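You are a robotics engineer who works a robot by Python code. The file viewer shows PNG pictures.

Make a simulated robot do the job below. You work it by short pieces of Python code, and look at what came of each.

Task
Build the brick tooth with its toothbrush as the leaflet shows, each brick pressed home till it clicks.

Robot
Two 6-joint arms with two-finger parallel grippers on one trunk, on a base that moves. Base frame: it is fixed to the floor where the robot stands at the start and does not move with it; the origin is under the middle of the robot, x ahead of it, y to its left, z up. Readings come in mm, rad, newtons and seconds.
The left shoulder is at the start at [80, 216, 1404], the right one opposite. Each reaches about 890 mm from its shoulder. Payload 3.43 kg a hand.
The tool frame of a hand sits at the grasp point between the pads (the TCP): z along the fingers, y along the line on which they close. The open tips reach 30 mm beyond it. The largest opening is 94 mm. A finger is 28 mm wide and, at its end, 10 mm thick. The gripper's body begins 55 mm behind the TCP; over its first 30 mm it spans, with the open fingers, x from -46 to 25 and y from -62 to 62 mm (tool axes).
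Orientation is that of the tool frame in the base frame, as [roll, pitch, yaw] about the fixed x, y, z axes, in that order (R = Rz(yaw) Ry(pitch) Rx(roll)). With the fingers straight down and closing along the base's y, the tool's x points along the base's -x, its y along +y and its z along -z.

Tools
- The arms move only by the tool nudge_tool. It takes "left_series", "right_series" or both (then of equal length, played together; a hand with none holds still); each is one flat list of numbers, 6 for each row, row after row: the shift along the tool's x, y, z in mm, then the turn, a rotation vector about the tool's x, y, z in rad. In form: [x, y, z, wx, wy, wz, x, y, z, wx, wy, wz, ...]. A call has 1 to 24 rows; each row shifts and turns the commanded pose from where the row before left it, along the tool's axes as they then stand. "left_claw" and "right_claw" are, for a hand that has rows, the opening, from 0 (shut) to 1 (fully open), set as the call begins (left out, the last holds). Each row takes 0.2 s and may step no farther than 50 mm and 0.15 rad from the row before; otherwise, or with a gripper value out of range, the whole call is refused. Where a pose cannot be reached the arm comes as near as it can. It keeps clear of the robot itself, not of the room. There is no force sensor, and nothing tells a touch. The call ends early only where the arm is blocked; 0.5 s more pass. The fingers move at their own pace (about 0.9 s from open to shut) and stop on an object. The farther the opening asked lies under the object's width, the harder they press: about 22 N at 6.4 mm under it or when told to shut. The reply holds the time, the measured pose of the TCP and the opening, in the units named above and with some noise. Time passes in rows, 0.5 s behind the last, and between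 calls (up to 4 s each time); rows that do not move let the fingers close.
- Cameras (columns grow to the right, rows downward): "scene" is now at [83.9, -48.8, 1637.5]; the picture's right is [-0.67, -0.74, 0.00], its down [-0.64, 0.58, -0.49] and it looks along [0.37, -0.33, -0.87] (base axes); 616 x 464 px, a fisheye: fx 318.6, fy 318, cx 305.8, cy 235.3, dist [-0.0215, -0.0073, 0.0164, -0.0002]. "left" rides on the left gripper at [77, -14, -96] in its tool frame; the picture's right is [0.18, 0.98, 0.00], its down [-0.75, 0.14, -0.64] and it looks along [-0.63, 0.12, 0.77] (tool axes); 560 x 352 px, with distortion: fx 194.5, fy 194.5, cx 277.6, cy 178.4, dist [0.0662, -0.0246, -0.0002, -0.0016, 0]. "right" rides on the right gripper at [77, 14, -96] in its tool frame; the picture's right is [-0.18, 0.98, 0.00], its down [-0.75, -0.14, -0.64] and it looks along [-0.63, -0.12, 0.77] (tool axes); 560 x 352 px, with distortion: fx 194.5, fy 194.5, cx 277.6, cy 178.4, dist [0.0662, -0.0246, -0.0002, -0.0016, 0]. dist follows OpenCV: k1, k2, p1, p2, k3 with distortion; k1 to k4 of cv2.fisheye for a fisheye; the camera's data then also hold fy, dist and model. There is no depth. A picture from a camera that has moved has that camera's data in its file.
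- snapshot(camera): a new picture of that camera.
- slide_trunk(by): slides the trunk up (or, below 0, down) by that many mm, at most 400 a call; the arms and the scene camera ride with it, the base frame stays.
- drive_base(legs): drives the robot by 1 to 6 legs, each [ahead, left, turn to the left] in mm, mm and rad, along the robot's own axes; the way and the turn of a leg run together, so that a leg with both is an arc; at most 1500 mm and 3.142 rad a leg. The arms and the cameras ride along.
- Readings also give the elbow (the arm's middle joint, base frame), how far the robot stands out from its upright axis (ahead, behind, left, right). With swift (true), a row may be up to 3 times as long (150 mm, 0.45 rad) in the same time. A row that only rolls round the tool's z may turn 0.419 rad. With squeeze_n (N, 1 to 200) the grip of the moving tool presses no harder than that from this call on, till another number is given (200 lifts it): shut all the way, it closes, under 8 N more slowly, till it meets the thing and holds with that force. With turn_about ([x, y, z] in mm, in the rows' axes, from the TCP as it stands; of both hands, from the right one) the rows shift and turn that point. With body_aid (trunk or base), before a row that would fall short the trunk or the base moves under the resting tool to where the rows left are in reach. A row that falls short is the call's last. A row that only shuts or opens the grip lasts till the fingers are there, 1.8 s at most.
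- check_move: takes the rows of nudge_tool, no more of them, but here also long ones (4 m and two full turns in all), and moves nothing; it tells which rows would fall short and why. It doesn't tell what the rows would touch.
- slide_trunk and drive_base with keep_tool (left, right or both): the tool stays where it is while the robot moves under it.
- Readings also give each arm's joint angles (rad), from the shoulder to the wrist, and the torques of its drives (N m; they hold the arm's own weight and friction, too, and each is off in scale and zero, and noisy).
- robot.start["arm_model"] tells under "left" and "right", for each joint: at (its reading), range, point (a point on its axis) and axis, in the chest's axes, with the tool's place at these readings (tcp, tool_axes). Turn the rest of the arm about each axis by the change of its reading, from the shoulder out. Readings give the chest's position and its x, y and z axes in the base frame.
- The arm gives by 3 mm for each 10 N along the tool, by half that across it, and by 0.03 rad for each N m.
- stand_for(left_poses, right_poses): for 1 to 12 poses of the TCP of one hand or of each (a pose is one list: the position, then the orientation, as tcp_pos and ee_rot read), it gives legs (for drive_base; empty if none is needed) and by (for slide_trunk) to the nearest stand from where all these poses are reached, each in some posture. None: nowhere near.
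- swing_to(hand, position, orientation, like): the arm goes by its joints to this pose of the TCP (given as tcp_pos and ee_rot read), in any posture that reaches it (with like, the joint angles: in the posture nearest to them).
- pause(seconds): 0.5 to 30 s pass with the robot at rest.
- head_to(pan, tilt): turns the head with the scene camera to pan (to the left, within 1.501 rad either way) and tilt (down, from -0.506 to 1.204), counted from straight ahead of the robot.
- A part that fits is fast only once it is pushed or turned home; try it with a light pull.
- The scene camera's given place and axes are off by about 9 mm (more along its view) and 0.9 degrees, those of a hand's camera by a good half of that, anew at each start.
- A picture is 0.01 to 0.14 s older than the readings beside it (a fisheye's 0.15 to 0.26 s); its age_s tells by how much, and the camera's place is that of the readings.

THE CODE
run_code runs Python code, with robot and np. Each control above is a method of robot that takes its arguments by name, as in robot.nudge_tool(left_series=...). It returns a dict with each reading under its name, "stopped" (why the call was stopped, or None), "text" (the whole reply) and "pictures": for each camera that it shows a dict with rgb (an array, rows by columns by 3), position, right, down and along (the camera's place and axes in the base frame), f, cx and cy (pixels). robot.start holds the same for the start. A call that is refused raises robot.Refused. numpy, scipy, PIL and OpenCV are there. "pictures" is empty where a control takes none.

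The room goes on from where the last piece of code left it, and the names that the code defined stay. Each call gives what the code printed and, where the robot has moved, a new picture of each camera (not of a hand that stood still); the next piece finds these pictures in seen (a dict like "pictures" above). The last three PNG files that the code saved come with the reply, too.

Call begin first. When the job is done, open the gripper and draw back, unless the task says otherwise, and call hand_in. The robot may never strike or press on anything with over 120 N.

Request:
begin()

```text
The code runs in /workdir/runs/start0.
t: 0.0
left_tcp_pos: [453.8, -80.4, 982.0]
left_ee_rot: [-3.14, 0.003, -3.141]
left_gripper_width: 93.9
left_joint angles: [-0.67, 0.396, 0.0, 1.618, 0.0, -2.011, 0.67]
left_joint torques: [-0.83, 12.79, 0.2, 4.61, 0.16, -0.36, -0.08]
left_elbow: [216.2, 107.9, 1080.3]
right_tcp_pos: [338.9, -442.2, 912.9]
right_ee_rot: [-3.141, 0.0, 3.141]
right_gripper_width: 93.9
right_joint angles: [0.719, -0.009, 0.0, 1.943, 0.0, -1.934, -0.719]
right_joint torques: [-0.02, 6.82, -0.28, 6.81, -0.15, -0.09, -0.13]
right_elbow: [106.3, -237.4, 1043.5]
trunk travel left (down, up): [-735.0, 105.0]
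robot x, y, heading: [-1.5, -1.4, 0.002]
stands out: [508.0, 332.0, 314.0, 504.0]
chest position: [0.3, -1.1, 1404.2]
chest axes: [[1.0, 0.0, -0.0002], [0.0, 1.0, 0.0001], [0.0002, -0.0001, 1.0]]
head pan, tilt: [-0.737, 1.056]
at 0 s; pictures: scene, right, left
```

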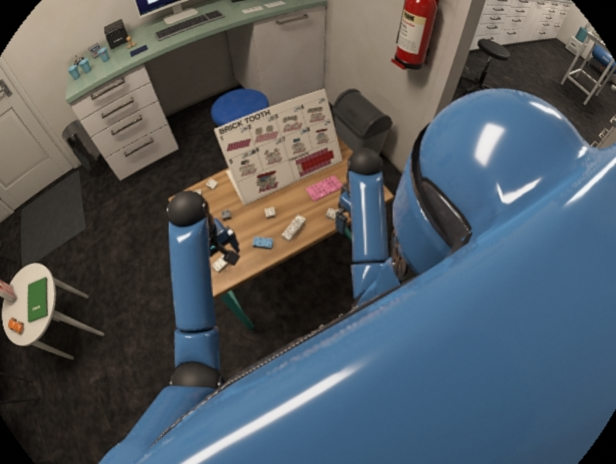

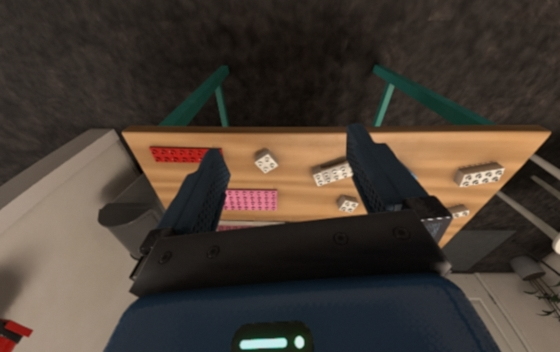

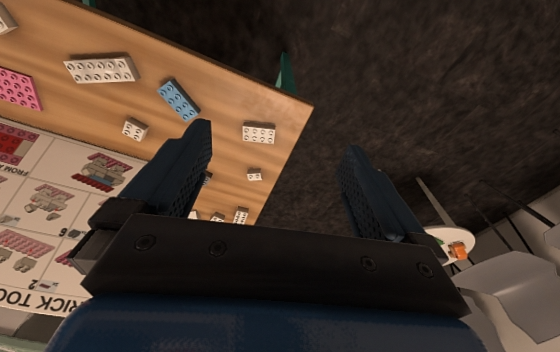

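```python
from PIL import Image
import cv2, json
s=robot.start
print(s.keys())
for k,v in s.items():
    if k not in('pictures','text'): print(k,v)
for c,p in s['pictures'].items():
    print(c,{k:v for k,v in p.items() if k!='rgb'})
def save(rgb,name,crop=None,scale=2):
    im=Image.fromarray(np.asarray(rgb).astype(np.uint8))
    if crop: im=im.crop(crop)
    im=im.resize((int(im.width*scale),int(im.height*scale)),Image.BICUBIC)
    im.save(name)
save(s['pictures']['scene']['rgb'],'a.png',(160,70,410,320),5)
save(s['pictures']['left']['rgb'],'b.png',None,2.5)
save(s['pictures']['right']['rgb'],'c.png',None,2.5)
```

```text
dict_keys(['stopped', 'text', 't', 'left_tcp_pos', 'left_ee_rot', 'left_gripper_width', 'left_joint angles', 'left_joint torques', 'left_elbow', 'right_tcp_pos', 'right_ee_rot', 'right_gripper_width', 'right_joint angles', 'right_joint torques', 'right_elbow', 'trunk travel left (down, up)', 'robot x, y, heading', 'stands out', 'chest position', 'chest axes', 'head pan, tilt', 'pictures', 'arm_model'])
stopped None
t 0.0
left_tcp_pos [453.8, -80.4, 982.0]
left_ee_rot [-3.14, 0.003, -3.141]
left_gripper_width 93.9
left_joint angles [-0.67, 0.396, 0.0, 1.618, 0.0, -2.011, 0.67]
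left_joint torques [-0.83, 12.79, 0.2, 4.61, 0.16, -0.36, -0.08]
left_elbow [216.2, 107.9, 1080.3]
right_tcp_pos [338.9, -442.2, 912.9]
right_ee_rot [-3.141, 0.0, 3.141]
right_gripper_width 93.9
right_joint angles [0.719, -0.009, 0.0, 1.943, 0.0, -1.934, -0.719]
right_joint torques [-0.02, 6.82, -0.28, 6.81, -0.15, -0.09, -0.13]
right_elbow [106.3, -237.4, 1043.5]
trunk travel left (down, up) [-735.0, 105.0]
robot x, y, heading [-1.5, -1.4, 0.002]
stands out [508.0, 332.0, 314.0, 504.0]
chest position [0.3, -1.1, 1404.2]
chest axes [[1.0, 0.0, -0.0002], [0.0, 1.0, 0.0001], [0.0002, -0.0001, 1.0]]
head pan, tilt [-0.737, 1.056]
arm_model {'left': {'at': [-0.67056, 0.39584, 0.0, 1.61827, -0.00035, -2.0101, 0.67038], 'range': [[-1.8675, 1.8675], [-1.15192, 2.16421], [0.0, 0.0], [0.03491, 2.56563], [-2.86234, 2.86234], [-2.00713, 2.00713], [-3.00197, 3.00197]], 'point': [[79.7, 215.8, 102.1], [79.7, 215.8, 0.2], [112.6, 189.7, -100.1], [216.0, 107.7, -319.9], [300.4, 40.8, -309.7], [453.2, -80.4, -217.1], [453.5, -80.6, -287.1]], 'axis': [[-0.0002, 0.0001, 1.0], [-0.6214, -0.7835, 0.0], [0.0, 0.0, 0.0], [-0.6214, -0.7835, 0.0], [-0.7077, 0.5613, -0.4291], [-0.6212, -0.7836, -0.0004], [-0.0036, 0.0023, 1.0]], 'slides': [False, False, False, False, False, False, False], 'tcp': [454.0, -80.9, -422.1], 'tool_axes': [[-1.0, 0.0, -0.0036], [0.0, 1.0, -0.0023], [0.0036, -0.0023, -1.0]]}, 'right': {'at': [0.71873, -0.00873, 0.0, 1.9422, 0.0, -1.93348, -0.71873], 'range': [[-1.8675, 1.8675], [-1.15192, 2.16421], [0.0, 0.0], [0.03491, 2.56563], [-2.86234, 2.86234], [-2.00713, 2.00713], [-3.00197, 3.00197]], 'point': [[79.7, -215.5, 102.1], [79.7, -215.5, 0.2], [79.1, -214.9, -108.5], [105.3, -237.8, -362.5], [186.7, -309.0, -361.0], [338.6, -442.0, -284.3], [338.6, -442.0, -354.3]], 'axis':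 [[0.0002, -0.0001, -1.0], [-0.6585, -0.7526, 0.0], [0.0, 0.0, 0.0], [-0.6585, -0.7526, 0.0], [0.7036, -0.6156, 0.3551], [-0.6585, -0.7526, 0.0], [0.0002, -0.0002, -1.0]], 'slides': [False, False, False, False, False, False, False], 'tcp': [338.6, -442.0, -489.3], 'tool_axes': [[-1.0, 0.0001, -0.0002], [0.0001, 1.0, -0.0002], [0.0002, -0.0002, -1.0]]}}
scene {'position': array([  83.9,  -48.8, 1637.5]), 'right': array([-0.6717, -0.7409,  0.    ]), 'down': array([-0.6447,  0.5844, -0.4928]), 'along': array([ 0.3651, -0.331 , -0.8701]), 'f': 318.6, 'cx': 305.8, 'cy': 235.3, 'fy': 318.0, 'dist': array([-0.0215, -0.0073,  0.0164, -0.0002]), 'model': 'fisheye', 'age_s': 0.189}
right {'position': array([ 261.6, -428.5, 1009.5]), 'right': array([ 1.844e-01,  9.829e-01, -9.000e-04]), 'down': array([ 0.754 , -0.1408,  0.6417]), 'along': array([ 0.6305, -0.119 , -0.767 ]), 'f': 194.5, 'cx': 277.6, 'cy': 178.4, 'fy': 194.5, 'dist': array([ 0.0662, -0.0246, -0.0002, -0.0016,  0.    ]), 'model': 'radial', 'age_s': 0.049}
left {'position': array([ 377.5,  -95.1, 1076.7]), 'right': array([-0.1848,  0.9828, -0.0041]), 'down': array([0.752 , 0.1441, 0.6432]), 'along': array([ 0.6328,  0.1158, -0.7656]), 'f': 194.5, 'cx': 277.6, 'cy': 178.4, 'fy': 194.5, 'dist': array([ 0.0662, -0.0246, -0.0002, -0.0016,  0.    ]), 'model': 'radial', 'age_s': 0.024}
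at 0 s; pictures: a.png, b.png, c.png
```

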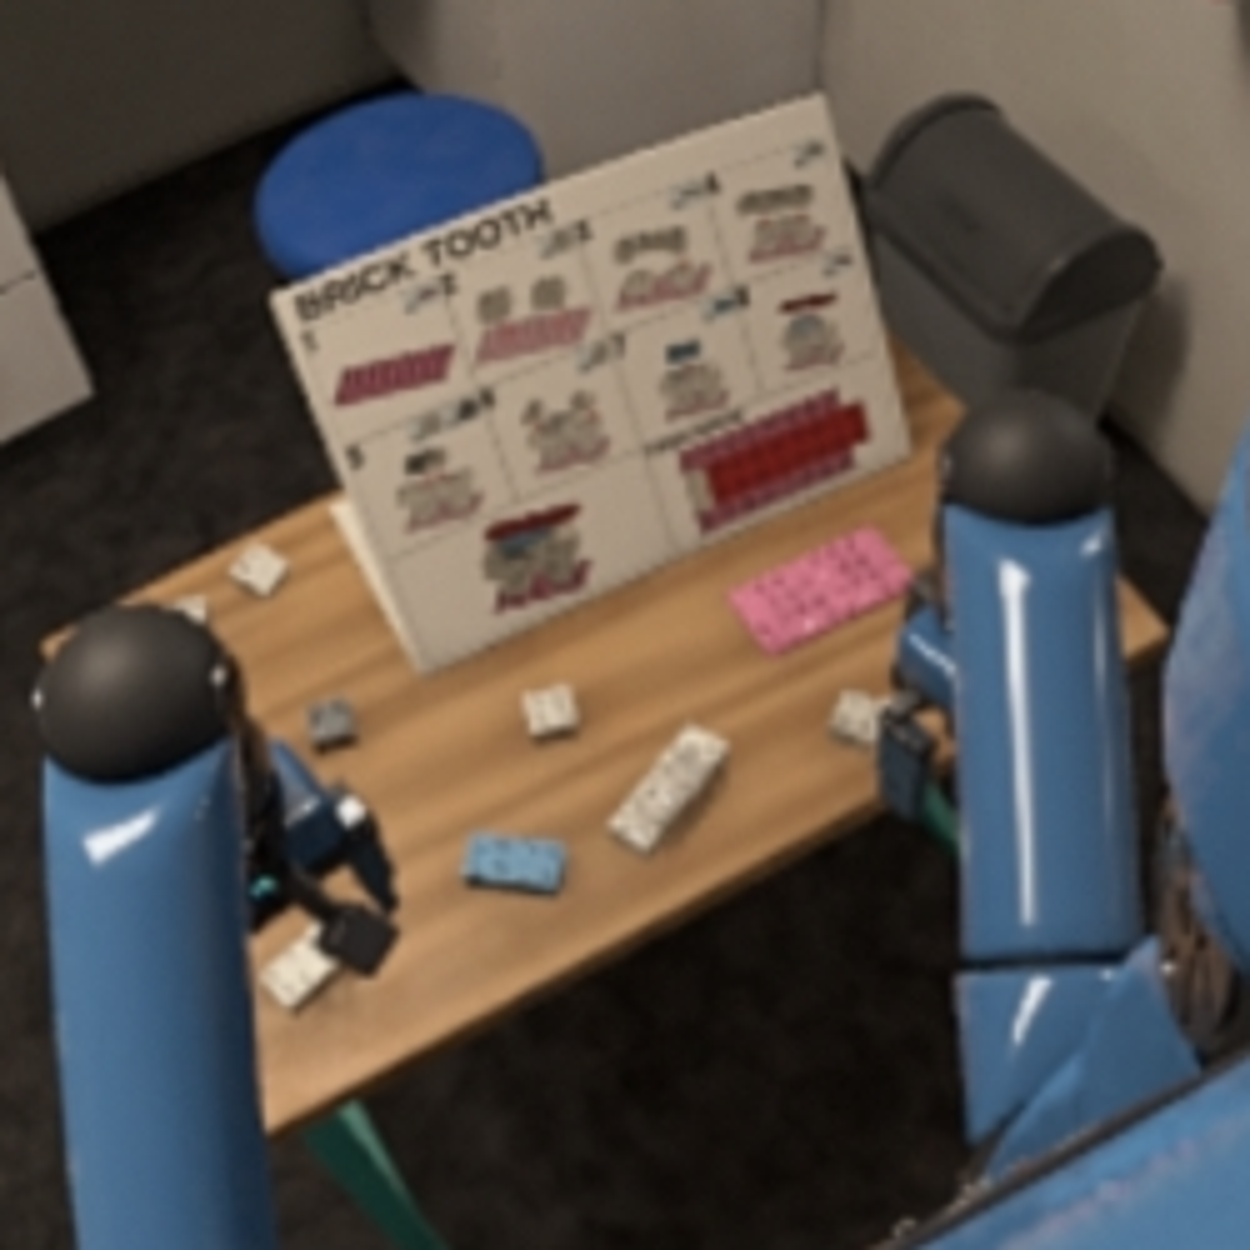

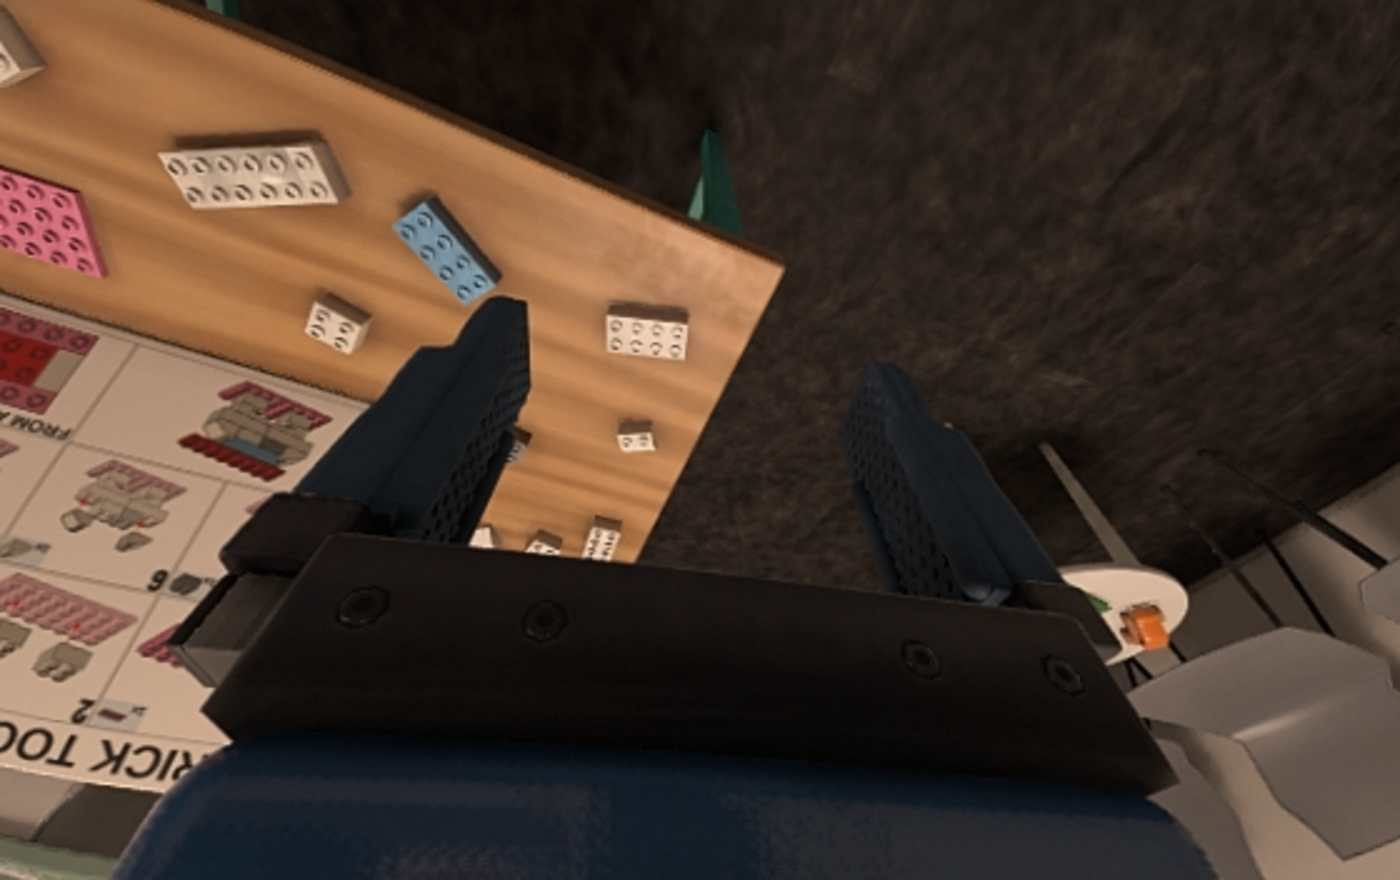

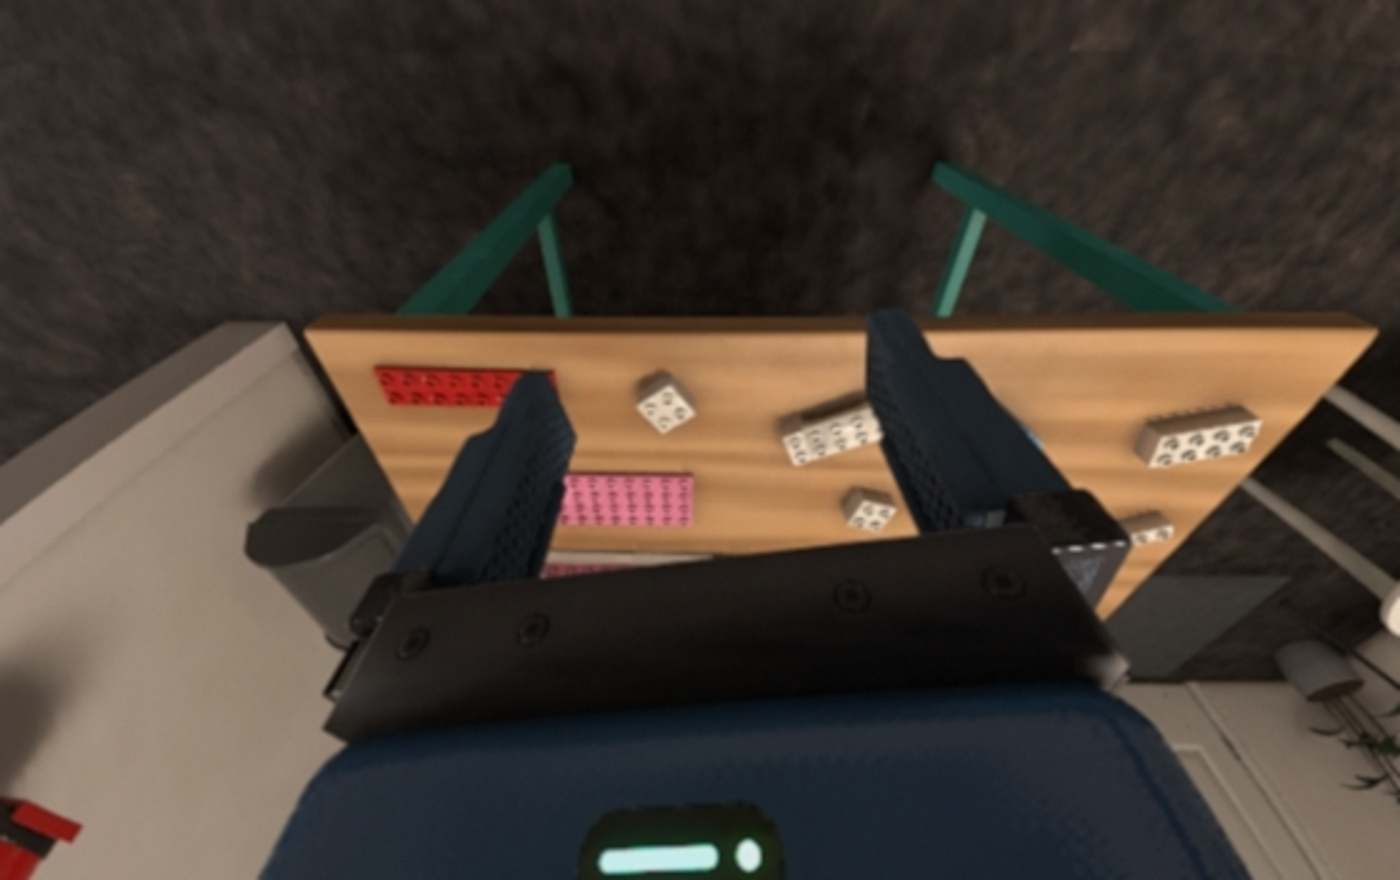

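```python
from scipy.spatial.transform import Rotation as Ro
from scipy.optimize import least_squares
np.set_printoptions(precision=2,suppress=True,linewidth=160)
def Kof(p): return np.array([[p['f'],0,p['cx']],[0,p.get('fy',p['f']),p['cy']],[0,0,1.]])
def Rof(p):
    R=np.stack([p['right'],p['down'],p['along']],1).astype(float)
    u,_,vt=np.linalg.svd(R); return u@vt
def rays(p,uv):
    uv=np.asarray(uv,float).reshape(-1,1,2)
    if p['model']=='fisheye': n=cv2.fisheye.undistortPoints(uv,Kof(p),np.asarray(p['dist'],float))
    else: n=cv2.undistortPointsIter(uv,Kof(p),np.asarray(p['dist'],float),None,None,(3,50,1e-9))
    n=n.reshape(-1,2); d=np.c_[n,np.ones(len(n))]@Rof(p).T
    return d/np.linalg.norm(d,axis=1)[:,None]
def proj(p,X):
    X=np.asarray(X,float).reshape(-1,3); Xc=(X-p['position'])@Rof(p)
    x=Xc[:,0]/Xc[:,2]; y=Xc[:,1]/Xc[:,2]; r2=x*x+y*y; d=p['dist']
    if p['model']=='fisheye':
        r=np.sqrt(r2)+1e-12; th=np.arctan(r); t=th*(1+d[0]*th**2+d[1]*th**4+d[2]*th**6+d[3]*th**8)
        xd=x*t/r; yd=y*t/r
    else:
        k=1+d[0]*r2+d[1]*r2**2+d[4]*r2**3
        xd=x*k+2*d[2]*x*y+d[3]*(r2+2*x*x); yd=y*k+d[2]*(r2+2*y*y)+2*d[3]*x*y
    out=np.c_[p['f']*xd+p['cx'],p.get('fy',p['f'])*yd+p['cy']]
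    bad=(Xc[:,2]<=0)|(r2>(2.0**2 if p['model']!='fisheye' else 1e9))
    out[bad]=-1e4
    return out
def onz(p,uv,z):
    d=rays(p,uv); t=(z-p['position'][2])/d[:,2]; return p['position']+d*t[:,None]
def tri(obs):
    A=np.zeros((3,3)); b=np.zeros(3)
    for p,uv in obs:
        d=rays(p,uv)[0]; M=np.eye(3)-np.outer(d,d); A+=M; b+=M@p['position']
    X=np.linalg.solve(A,b); return X,[float(np.linalg.norm(proj(p,X)[0]-uv)) for p,uv in obs]
P0=s['pictures']; S,L,R_=P0['scene'],P0['left'],P0['right']
sc=lambda u,v:np.array([160+u/5-.5,70+v/5-.5]); h=lambda u,v:np.array([u/2.5-.5,v/2.5-.5])
print('corner',tri([(L,h(785,267)),(R_,h(1377,329))]))
print('2x2',tri([(L,h(333,327)),(R_,h(873,515)),(S,sc(550,705))]))
print('pink corner',tri([(L,h(103,275)),(R_,h(692,524)),(S,sc(729,598))]))
print('right corner',tri([(R_,h(304,331)),(S,sc(1168,628))]))
```

```text
corner (array([500.2 ,  -3.38, 697.34]), [0.28132465994117056, 0.3481545780057879])
2x2 (array([ 607.2 , -346.33,  727.59]), [6.541152623342956, 6.11225887716163, 6.765176293906944])
pink corner (array([ 607.08, -508.86,  709.6 ]), [5.255146303607184, 5.982906389759095, 5.822130569325963])
right corner (array([  479.36, -1003.85,   390.49]), [1.858744053721154, 1.060720679316468])
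at 0 s; pictures: none, as the robot has not moved
```

```python
for n,uv in dict(lfBL=(425,672),lfBR=(912,450),tabFR=(1168,628),tabBL=(42,645),pinkBL=(729,598),pinkFL=(770,652),pinkBR=(875,527),w22=(550,710),w26=(668,790),blue=(515,862),grey=(332,722),w22b=(860,715),wb=(257,570),w24=(300,970),stand=(332,512)).items():
    print(n,onz(S,sc(*uv),703)[0])
for n,uv in dict(corner=(785,267),w24=(647,338),w12=(636,440),w26=(250,178),blue=(445,252),w22=(333,327),pink=(103,275),far1=(600,545),far2=(543,548),far3=(485,538)).items():
    print('L',n,onz(L,h(*uv),708)[0])
for n,uv in dict(cL=(1377,329),cR=(304,331),red=(460,388),w22=(665,408),pinkBL=(692,524),pinkFL=(692,475)).items():
    print('R',n,onz(R_,h(*uv),705)[0])
# leaflet top corners rays
for uv in [(270,295),(820,95)]:
    for z in (900,950,1000): print(uv,z,onz(S,sc(*uv),z)[0])
```

```text
lfBL [ 723.02 -327.47  703.  ]
lfBR [ 638.18 -746.81  703.  ]
tabFR [ 384.41 -764.67  703.  ]
tabBL [ 961.07 -115.98  703.  ]
pinkBL [ 623.21 -535.23  703.  ]
pinkFL [ 566.49 -523.89  703.  ]
pinkBR [ 600.01 -665.65  703.  ]
w22 [ 634.39 -374.2   703.  ]
w26 [ 527.95 -392.73  703.  ]
blue [ 554.67 -279.57  703.  ]
grey [ 734.52 -250.99  703.  ]
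w22b [ 483.73 -533.7   703.  ]
wb [ 895.93 -286.58  703.  ]
w24 [ 587.93 -121.23  703.  ]
stand [ 903.17 -363.98  703.  ]
L corner [496.29  -5.81 708.  ]
L w24 [ 573.29 -100.56  708.  ]
L w12 [684.01 -97.92 708.  ]
L w26 [ 509.96 -369.22  708.  ]
L blue [ 533.9  -252.55  708.  ]
L w22 [ 613.15 -347.28  708.  ]
L pink [ 601.09 -499.49  708.  ]
L far1 [ 852.16 -122.18  708.  ]
L far2 [ 869.84 -187.93  708.  ]
L far3 [ 862.91 -252.9   708.  ]
R cL [494.86 -13.85 705.  ]
R cR [ 365.98 -711.33  705.  ]
R red [ 424.93 -634.18  705.  ]
R w22 [ 469.24 -491.25  705.  ]
R pinkBL [ 603.71 -496.05  705.  ]
R pinkFL [ 541.89 -484.2   705.  ]
(270, 295) 900 [ 944.77 -380.52  900.  ]
(270, 295) 950 [ 886.4  -358.03  950.  ]
(270, 295) 1000 [ 828.04 -335.54 1000.  ]
(820, 95) 900 [ 850.07 -839.66  900.  ]
(820, 95) 950 [ 798.13 -786.04  950.  ]
(820, 95) 1000 [ 746.18 -732.42 1000.  ]
at 0 s; pictures: none, as the robot has not moved
```

```python
for uv in [(275,322),(222,323),(355,430),(570,170),(937,168)]: print(uv,onz(R_,h(*uv),0)[0])
r=robot.head_to(pan=-1.4,tilt=0.9)
print(r['text'])
```

```text
(275, 322) [  578.48 -1411.32     0.  ]
(222, 323) [  561.51 -1522.01     0.  ]
(355, 430) [  875.07 -1430.64     0.  ]
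(570, 170) [ 408.58 -686.6    -0.  ]
(937, 168) [529.28 -37.53   0.  ]
t: 1.4
left_tcp_pos: [453.8, -80.4, 982.0]
left_ee_rot: [-3.14, 0.003, -3.141]
left_gripper_width: 93.9
left_joint angles: [-0.67, 0.396, 0.0, 1.618, 0.0, -2.011, 0.67]
left_joint torques: [-0.93, 12.85, 0.66, 4.77, 0.18, -0.39, -0.04]
left_elbow: [216.2, 107.9, 1080.3]
right_tcp_pos: [338.8, -442.2, 912.9]
right_ee_rot: [-3.141, 0.0, 3.141]
right_gripper_width: 93.9
right_joint angles: [0.719, -0.009, 0.0, 1.943, 0.0, -1.934, -0.719]
right_joint torques: [-0.18, 6.71, -0.49, 6.85, -0.18, -0.08, -0.13]
right_elbow: [106.3, -237.4, 1043.5]
trunk travel left (down, up): [-735.0, 105.0]
robot x, y, heading: [-1.5, -1.4, 0.002]
stands out: [508.0, 332.0, 314.0, 504.0]
chest position: [0.2, -1.2, 1404.2]
chest axes: [[1.0, 0.0, -0.0002], [0.0, 1.0, 0.0001], [0.0002, -0.0001, 1.0]]
head pan, tilt: [-1.398, 0.901]
at 1 s; pictures: scene
```

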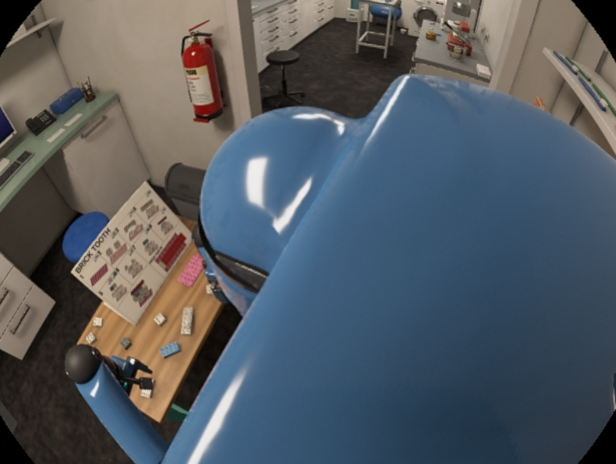

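```python
r=robot.drive_base(legs=[[0,-280,0],[0,0,-0.185]])
print(r['text'])
r=robot.head_to(pan=0,tilt=1.0)
```

```text
t: 4.6
left_tcp_pos: [430.6, -441.6, 981.5]
left_ee_rot: [-3.138, 0.002, 2.951]
left_gripper_width: 93.9
left_joint angles: [-0.67, 0.396, 0.0, 1.618, 0.0, -2.011, 0.67]
left_joint torques: [-0.58, 12.43, 0.45, 4.89, 0.3, -0.32, -0.06]
left_elbow: [232.2, -210.7, 1082.8]
right_tcp_pos: [248.4, -773.0, 914.2]
right_ee_rot: [-3.139, 0.001, 2.952]
right_gripper_width: 93.9
right_joint angles: [0.719, -0.009, 0.0, 1.943, 0.0, -1.934, -0.719]
right_joint torques: [-0.29, 6.56, -0.31, 6.94, -0.24, -0.03, -0.15]
right_elbow: [57.7, -528.9, 1042.1]
trunk travel left (down, up): [-735.0, 105.0]
robot x, y, heading: [-0.5, -279.3, -0.192]
stands out: [509.0, 359.0, 360.0, 503.0]
chest position: [0.3, -275.7, 1403.8]
chest axes: [[0.9818, -0.1898, -0.0005], [0.1898, 0.9818, -0.0014], [0.0008, 0.0013, 1.0]]
head pan, tilt: [-1.398, 0.901]
at 6 s; pictures: scene, right, left
```

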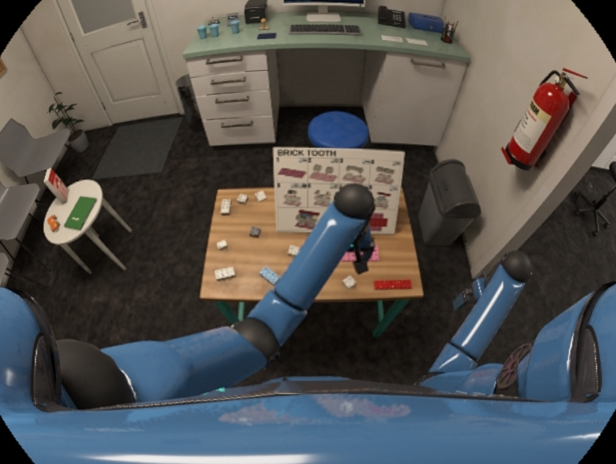

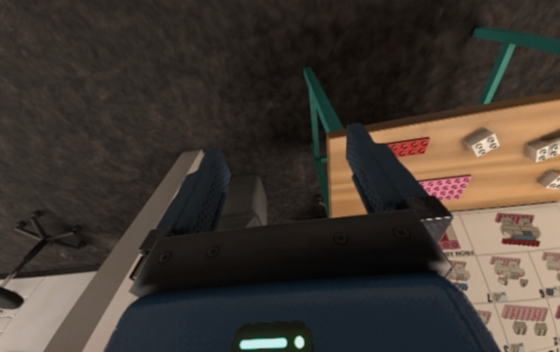

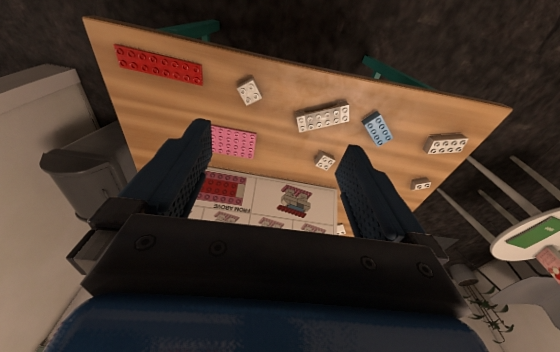

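```python
TY=-0.183; T0=np.array([0,-280,0.]); RT=Ro.from_euler('z',TY).as_matrix()
def W(p): return np.asarray(p,float)@RT.T+T0
def T(p): return (np.asarray(p,float)-T0)@RT
last={'r':r}
def pose(r,hand): return np.array(r[hand+'_tcp_pos'],float),Ro.from_euler('xyz',r[hand+'_ee_rot']).as_matrix()
def Rdown(yaw=0,pitch=0,roll=0):
    # yaw in table frame; pitch>0 leans fingers towards tool -x (forward); roll about forward axis
    return (Ro.from_euler('z',TY+yaw)*Ro.from_euler('y',-pitch)*Ro.from_euler('x',roll)).as_matrix()@np.diag([-1.,1,-1])
AM=s['arm_model']
def fk(hand,q,r=None):
    m=AM[hand]; Rr=np.eye(3); t=np.zeros(3); pts=[]
    for i in range(7):
        a=np.array(m['axis'][i]); p=np.array(m['point'][i])
        pts.append(Rr@p+t)
        if np.linalg.norm(a)<.5: continue
        Ri=Ro.from_rotvec(a/np.linalg.norm(a)*(q[i]-m['at'][i])).as_matrix()
        t=Rr@(p-Ri@p)+t; Rr=Rr@Ri
    tcp=Rr@np.array(m['tcp'])+t; A=Rr@np.array(m['tool_axes']).T
    r=r or last['r']; C=np.array(r['chest axes']).T; c=np.array(r['chest position'])
    return C@tcp+c, C@A, [C@p+c for p in pts]
print(fk('left',r['left_joint angles'])[:2],pose(r,'left'))
def ik(hand,p,R,q0=None,dz=0):
    r=last['r']; q0=np.array(q0 if q0 is not None else r[hand+'_joint angles'],float); idx=[0,1,3,4,5,6]
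    rg=np.array(AM[hand]['range'])[idx]
    def f(x):
        q=q0.copy(); q[idx]=x; a,A,_=fk(hand,q)
        return np.r_[a+[0,0,dz]-p,200*Ro.from_matrix(A@R.T).as_rotvec()]
    o=least_squares(f,np.clip(q0[idx],rg[:,0]+1e-3,rg[:,1]-1e-3),bounds=(rg[:,0],rg[:,1]))
    q=q0.copy(); q[idx]=o.x; return q,float(np.linalg.norm(o.fun))
P1=dict(seen)
save(seen['scene']['rgb'],'a.png',(190,130,440,320),5)
save(seen['left']['rgb'],'b.png',None,2.5)
```

```text
(array([ 428.03, -442.34,  980.4 ]), array([[-0.98,  0.19,  0.  ],
       [ 0.19,  0.98, -0.  ],
       [-0.  , -0.  , -1.  ]])) (array([ 429.8, -443. ,  981.2]), array([[-0.98,  0.19,  0.  ],
       [ 0.19,  0.98, -0.  ],
       [-0.  , -0.  , -1.  ]]))
at 6 s; pictures: a.png, b.png
```

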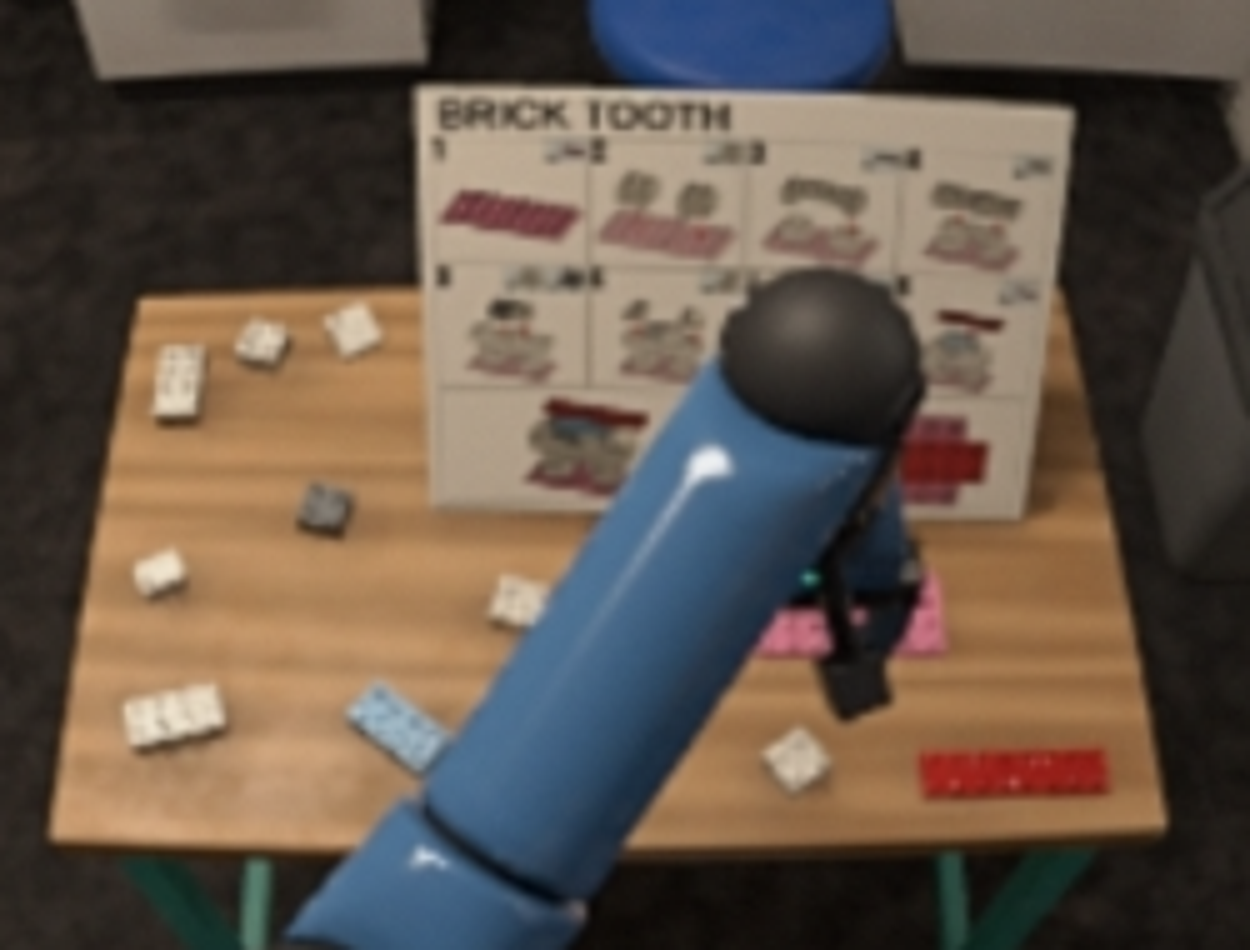

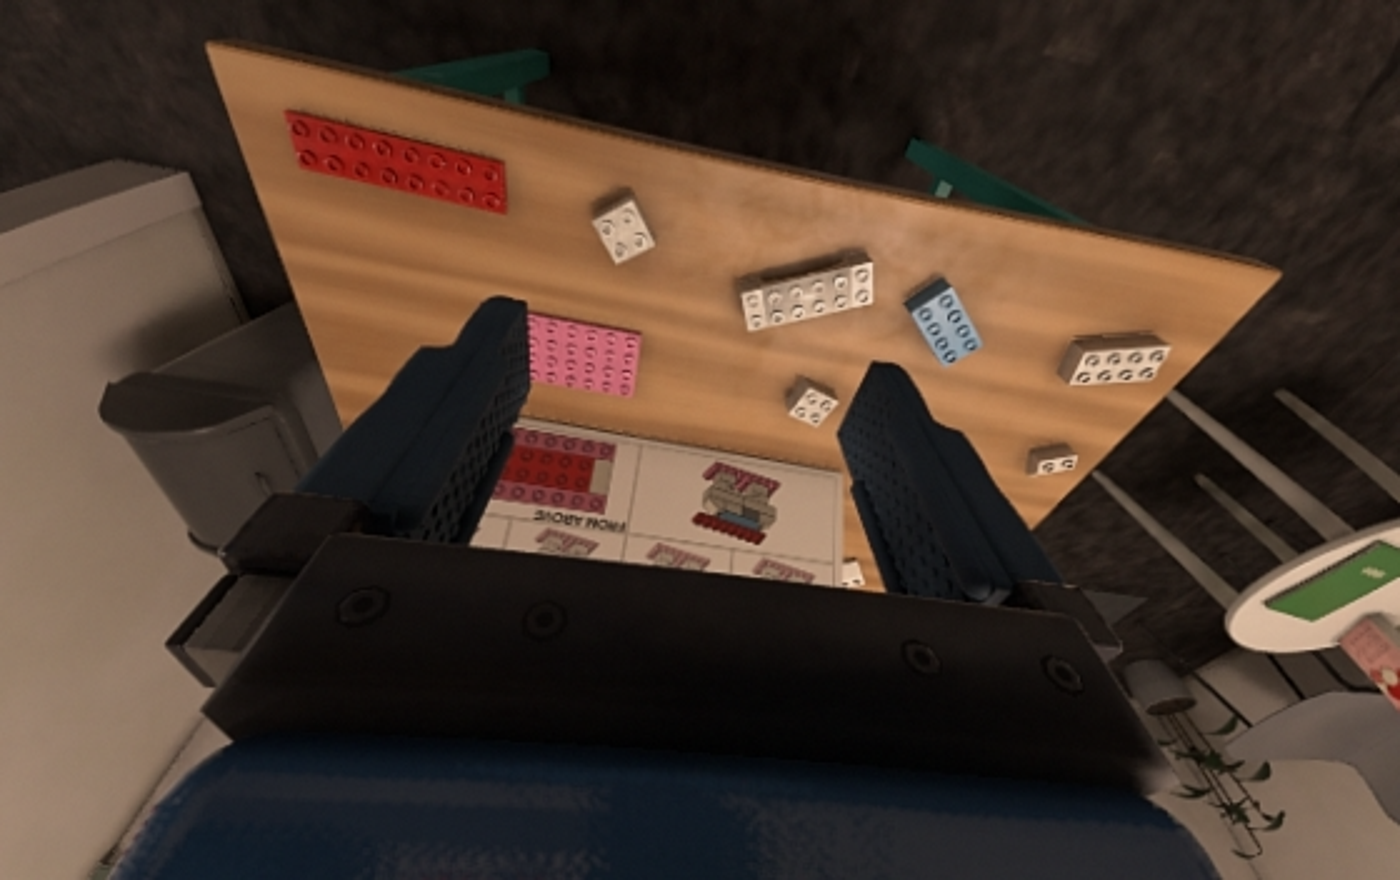

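```python
S1=P1['scene']; L1=P1['left']
sc1=lambda u,v:np.array([190+u/5-.5,130+v/5-.5])
for n,a,b in [('lfBL',(430,507),(425,672)),('lfBR',(1025,518),(912,450)),('lfTL',(416,87),(270,295)),('lfTR',(1075,106),(820,95)),('tabFR',(1167,828),(1168,628)),('tabBL',(138,298),(42,645))]:
    X,e=tri([(S1,sc1(*a)),(S,sc(*b))]); print(n,T(X),e, T(onz(S1,sc1(*a),700)[0]))
print('cornerL',tri([(L,h(785,267)),(L1,h(1283,272))]))
print('w24',tri([(L,h(647,338)),(L1,h(1120,366))]))
print('pink',tri([(L,h(103,275)),(L1,h(634,396))]))
for n,uv in dict(FL=(1283,272),FR=(207,43),lfBL=(843,472),pinkBL=(634,396),pinkFL=(641,333)).items(): print(n,T(onz(L1,h(*uv),700)[0]))
print(T(pose(r,'left')[0]),T(pose(r,'right')[0]))
```

```text
lfBL [680.28  96.15 766.67] [1.7380402988514483, 1.6720609696816329] [731.34 104.81 700.  ]
lfBR [ 667.89 -300.45  771.29] [1.1262584067998664, 1.0106302082683558] [ 718.69 -325.06  700.  ]
lfTL [833.91  95.55 998.26] [1.5402455022766306, 1.4504885933019238] [1181.87  140.67  700.  ]
lfTR [ 821.23 -309.66 1001.79] [1.518412498540437, 1.318875471695008] [1169.04 -457.95  700.  ]
tabFR [ 441.67 -362.03  766.96] [1.3899690130466882, 1.237981967270462] [ 472.27 -389.39  700.  ]
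tabBL [887.71 333.75 743.81] [2.051317872130202, 2.050049609172341] [936.82 353.22 700.  ]
cornerL (array([497.04,  -4.72, 703.5 ]), [0.3844262051857989, 0.41325355588841134])
w24 (array([ 564.5 , -100.3 ,  723.69]), [0.21037009413607313, 0.21084414168440696])
pink (array([ 601.51, -500.17,  707.4 ]), [0.029003127661770434, 0.02351851141288275])
FL [438.58 365.09 700.  ]
FR [ 436.07 -373.89  700.  ]
lfBL [693.32 119.04 700.  ]
pinkBL [ 636.74 -107.27  700.  ]
pinkFL [ 571.99 -107.52  700.  ]
[452.29 -82.06 981.2 ] [ 333.76 -440.62  913.9 ]
at 6 s; pictures: none, as the robot has not moved
```

```python
cmd={}
def sync(r):
    last['r']=r; return r
def rows_to(p0,R0,p1,R1,step=30,astep=0.1):
    dv=Ro.from_matrix(R0.T@R1).as_rotvec(); d=p1-p0
    n=int(max(1,np.ceil(np.linalg.norm(d)/step),np.ceil(np.linalg.norm(dv)/astep)))
    out=[]; Rk=R0
    for i in range(n):
        out.append(list(Rk.T@d/n)+list(dv/n)); Rk=Rk@Ro.from_rotvec(dv/n).as_matrix()
    return out
def send(hand,rows,claw=None,**kw):
    r=None
    for i in range(0,len(rows),24):
        a={hand+'_series':[float(x) for row in rows[i:i+24] for x in row]}
        if claw is not None: a[hand+'_claw']=float(claw)
        r=sync(robot.nudge_tool(**a,**kw))
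        if r['stopped']: print('STOPPED',r['stopped']); break
    return r
def goto(hand,pT,R=None,claw=None,step=35,astep=0.12,quiet=False,**kw):
    p0,R0=pose(last['r'],hand); R=R0 if R is None else R; p1=W(pT)
    r=send(hand,rows_to(p0,R0,p1,R,step,astep),claw,**kw)
    p,Rm=pose(r,hand)
    if not quiet: print(hand,'at',T(p),'err',T(p)-np.asarray(pT),'rot err',Ro.from_matrix(Rm@R.T).as_rotvec()*1000,'w',r[hand+'_gripper_width'])
    return r
sync(robot.pause(seconds=0.5))
r=goto('right',[330,-380,1100],Rdown())
print(r['text'], r['pictures'].keys())
r=goto('left',[440,0,1000],Rdown(0,0.6))
```

```text
right at [ 333.78 -434.72  938.5 ] err [   3.78  -54.72 -161.5 ] rot err [-2.73 -0.5  -6.59] w 93.9
t: 7.6
left_tcp_pos: [429.9, -442.8, 980.9]
left_ee_rot: [-3.14, 0.002, 2.951]
left_gripper_width: 93.9
left_joint angles: [-0.67, 0.396, 0.0, 1.616, 0.0, -2.009, 0.67]
left_joint torques: [-0.76, 12.8, 0.52, 4.92, 0.21, -0.41, -0.07]
left_elbow: [232.4, -212.1, 1086.1]
right_tcp_pos: [249.1, -768.2, 938.5]
right_ee_rot: [-3.139, 0.001, 2.952]
right_gripper_width: 93.9
right_joint angles: [0.703, -0.003, 0.0, 2.018, 0.0, -2.014, -0.703]
right_joint torques: [-0.13, 7.26, -0.24, 6.35, -0.09, -0.11, -0.12]
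right_elbow: [60.3, -532.9, 1040.5]
right hand out of reach, approached as far as the arm can: row 1 (row 1: joint 5 at its end (1 is at the shoulder); short by 8.0 mm and 0.0 rad)
right joints allow a turn about the tool's z of: [3.665, -2.269]
trunk travel left (down, up): [-735.0, 105.0]
robot x, y, heading: [-0.5, -279.5, -0.192]
stands out: [508.0, 359.0, 360.0, 497.0]
chest position: [-2.5, -276.7, 1402.6]
chest axes: [[0.9819, -0.1894, 0.0], [0.1894, 0.9819, -0.0003], [0.0001, 0.0003, 1.0]]
head pan, tilt: [0.0, 0.998] dict_keys([])
left at [438.9    0.68 999.5 ] err [-1.1   0.68 -0.5 ] rot err [-1.74  2.36 -0.05] w 93.9
at 9 s; pictures: scene, right, left
```

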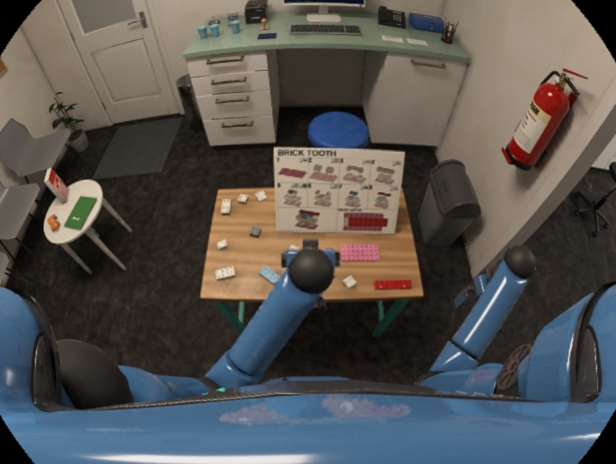

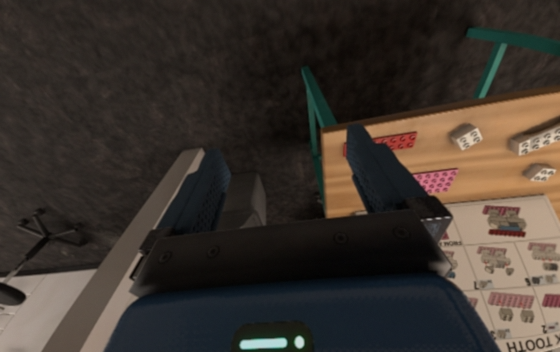

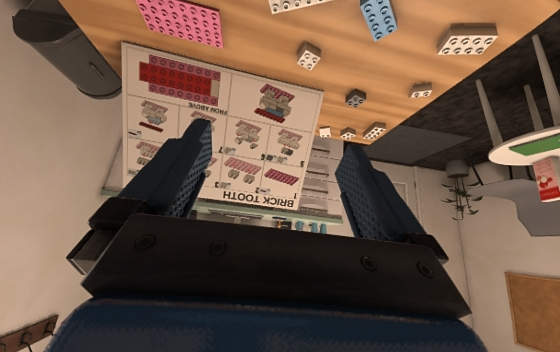

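```python
P2=dict(seen)
L2=P2['left']
print('lfBL',T(tri([(L1,h(843,472)),(L2,np.array([325.5,90.5]))])[0]))
r=sync(robot.drive_base(legs=[[90,-220,0]]))
print(r['robot x, y, heading'],T(pose(r,'left')[0]))
def look(): 
    r=sync(robot.snapshot(camera='left')); p=r['pictures']['left']; p=dict(p); p['tcp'],p['Rt']=pose(r,'left'); return p
r=goto('left',[560,-90,980],Rdown(0,0.75))
LF=[look()]
save(LF[0]['rgb'][::-1,::-1],'a.png',None,2.5)
```

```text
lfBL [699.2  122.83 692.46]
[46.0, -512.0, -0.192] [ 527.72 -226.45  998.9 ]
left at [560.66 -87.94 981.6 ] err [0.66 2.06 1.6 ] rot err [-7.08  0.28 -2.13] w 93.9
Traceback (most recent call last):
  File "code9", line 10, in <module>
    LF=[look()]
        ~~~~^^
  File "code9", line 8, in look
    r=sync(robot.snapshot(camera='left')); p=r['pictures']['left']; p=dict(p); p['tcp'],p['Rt']=pose(r,'left'); return p
                                                                                                ~~~~^^^^^^^^^^
  File "code6", line 6, in pose
    def pose(r,hand): return np.array(r[hand+'_tcp_pos'],float),Ro.from_euler('xyz',r[hand+'_ee_rot']).as_matrix()
                                      ~^^^^^^^^^^^^^^^^^
KeyError: 'left_tcp_pos'
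at 13 s; pictures: scene, right, left
```

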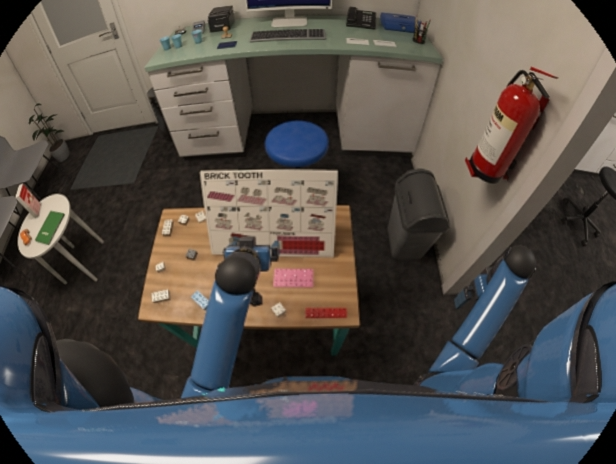

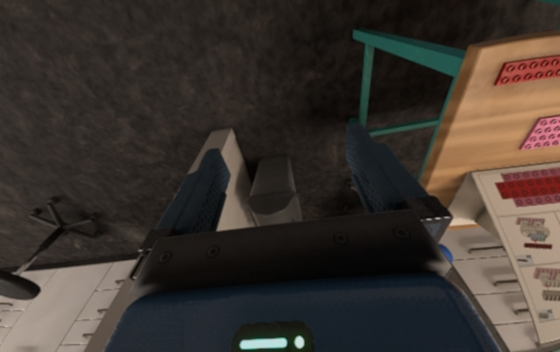

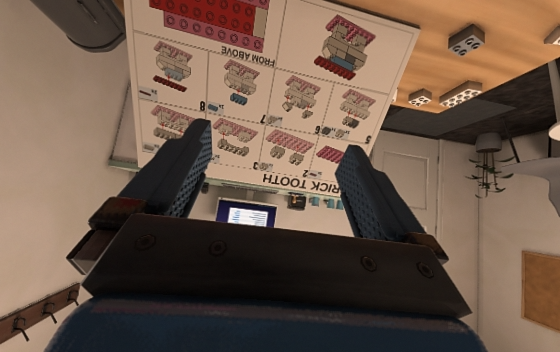

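```python
def look(hand='left',n=1):
    ps=[robot.snapshot(camera=hand)['pictures'][hand] for i in range(n)]
    p=dict(ps[0]); p['rgb']=np.mean([q['rgb'] for q in ps],0)
    for k in('position','right','down','along'): p[k]=np.mean([q[k] for q in ps],0)
    p['tcp'],p['Rt']=pose(last['r'],hand); p['spread']=np.std([q['position'] for q in ps],0); return p
r=sync(robot.pause(seconds=0.5))
L3=look(n=4); print(L3['spread'],L3['position'],r['t'])
save(L3['rgb'][::-1,::-1],'a.png',None,2.5)
save(L2['rgb'][::-1,::-1],'b.png',None,2.5)
```

```text
[0. 0. 0.] [ 412.  -461.2  998.7] 13.7
at 14 s; pictures: scene, a.png, b.png
```

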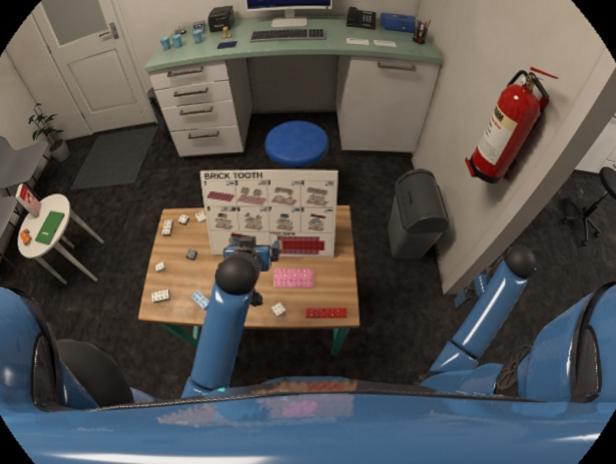

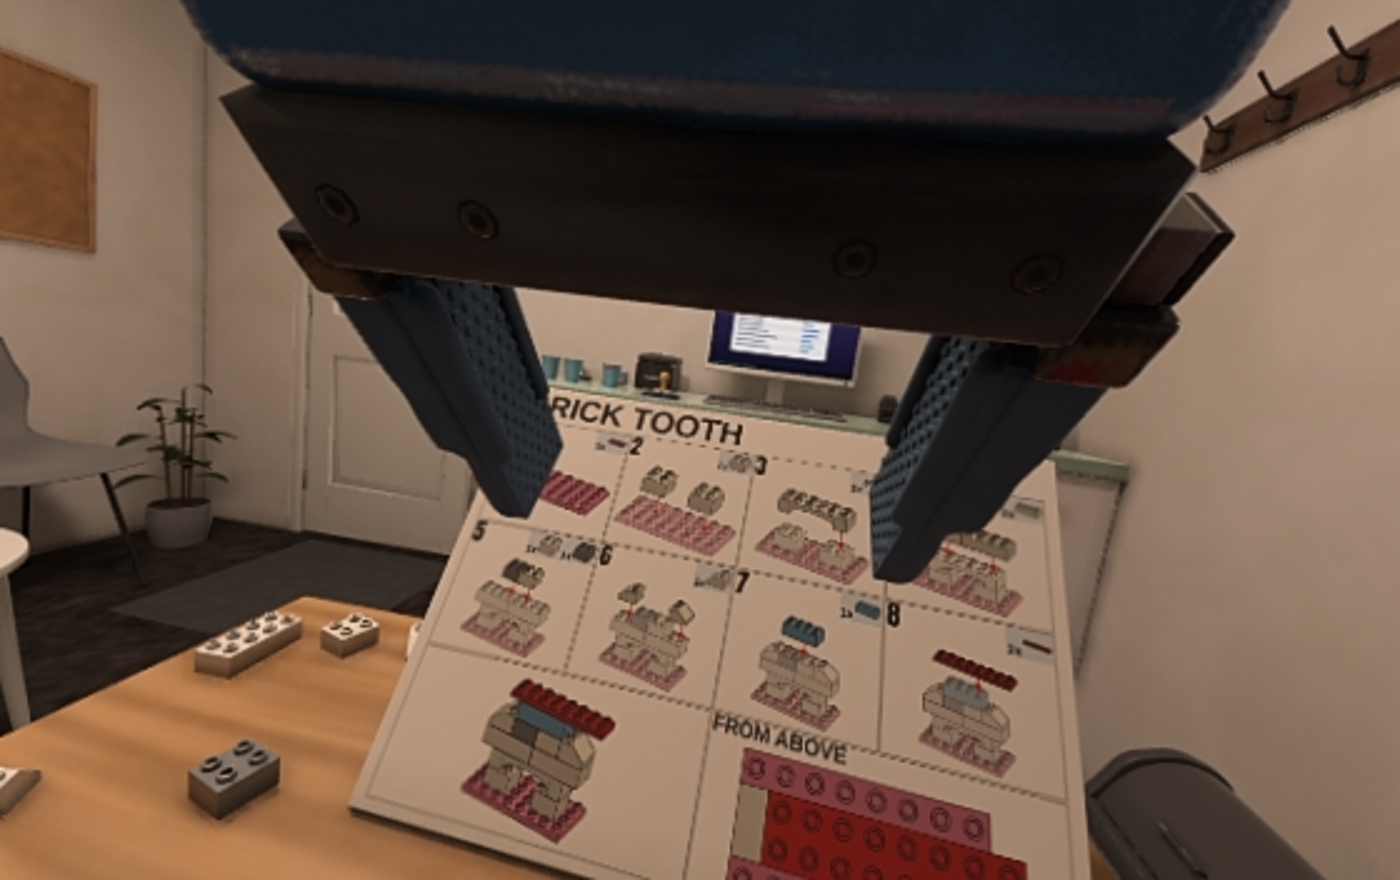

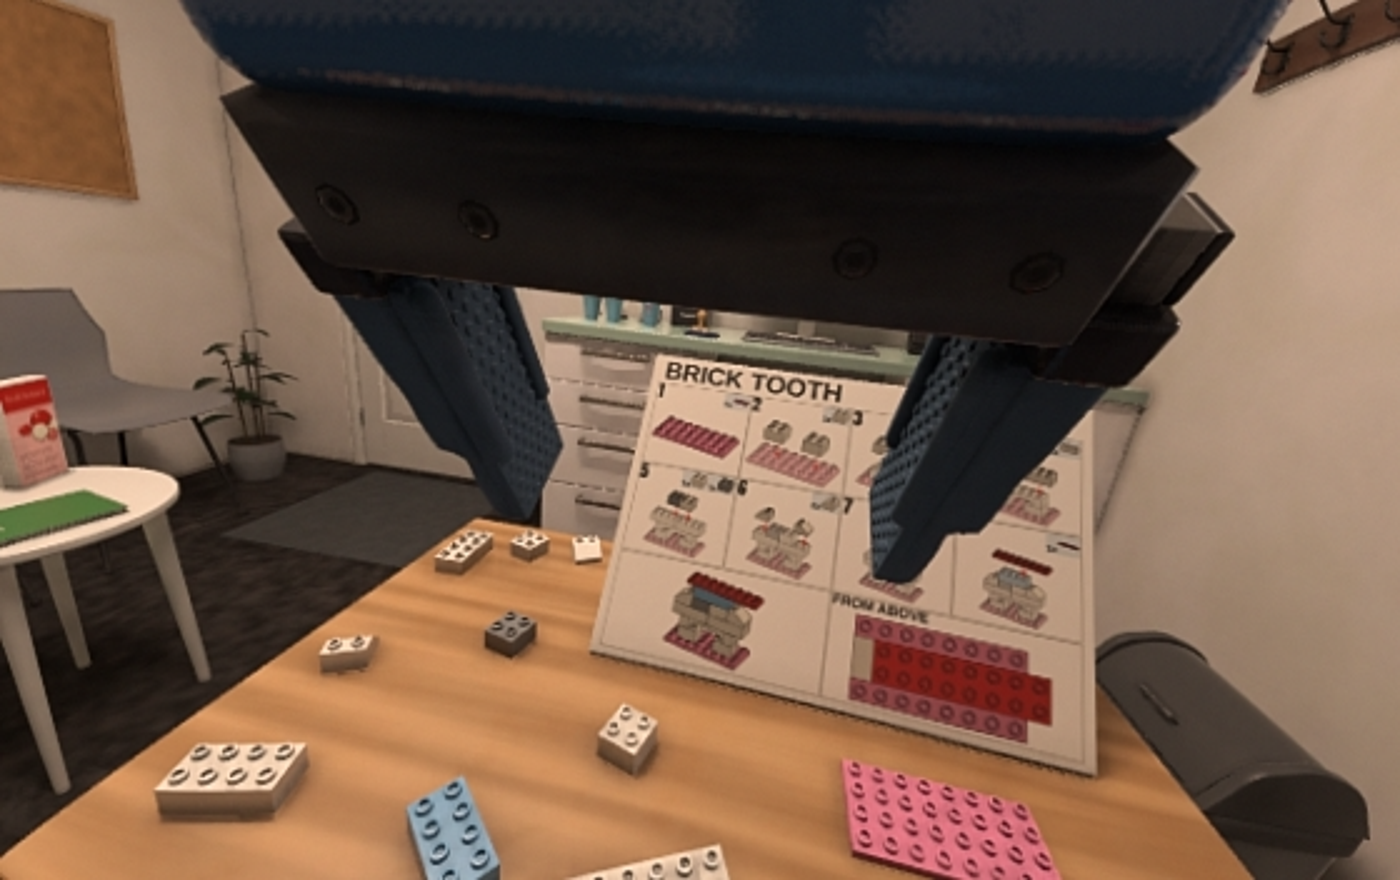

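```python
fl=lambda u,v:np.array([559-(u/2.5-.5),351-(v/2.5-.5)])
pts=[]
for n,a,b in [('BL',(350,806),(590,652)),('2',(636,447),(757,404)),('5',(478,531),(644,470)),('6',(605,555),(742,488)),('7',(741,583),(848,507)),('F',(718,722),(836,599)),('H',(735,434),(835,393)),('pk',(975,826),(1015,661)),('midR',(1066,803),(1080,645))]:
    X,e=tri([(L3,fl(*a)),(L2,fl(*b))]); print(n,T(X),np.array(e)); pts.append(T(X))
pts=np.array(pts); c=pts.mean(0); n=np.linalg.svd(pts-c)[2][2]; n*=np.sign(n[2]); print(c,n,(pts-c)@n)
```

```text
BL [690.91 114.78 700.88] [0.13 0.08]
2 [814.3   -5.7  929.15] [0.39 0.3 ]
5 [774.51  97.6  854.1 ] [0.48 0.35]
6 [771.65  -3.2  853.22] [0.02 0.01]
7 [ 765.32 -104.28  853.81] [0.18 0.13]
F [ 729.48 -102.34  777.  ] [0.1  0.06]
H [826.98 -82.08 949.18] [0.01 0.01]
pk [ 737.18 -264.57  744.31] [0.52 0.33]
midR [ 740.84 -312.08  770.22] [0.83 0.54]
[761.24 -73.54 825.76] [-0.89 -0.03  0.46] [-0.7  -2.42 -4.71  0.85 10.18  7.02 -1.98 -9.21  0.95]
at 14 s; pictures: none, as the robot has not moved
```

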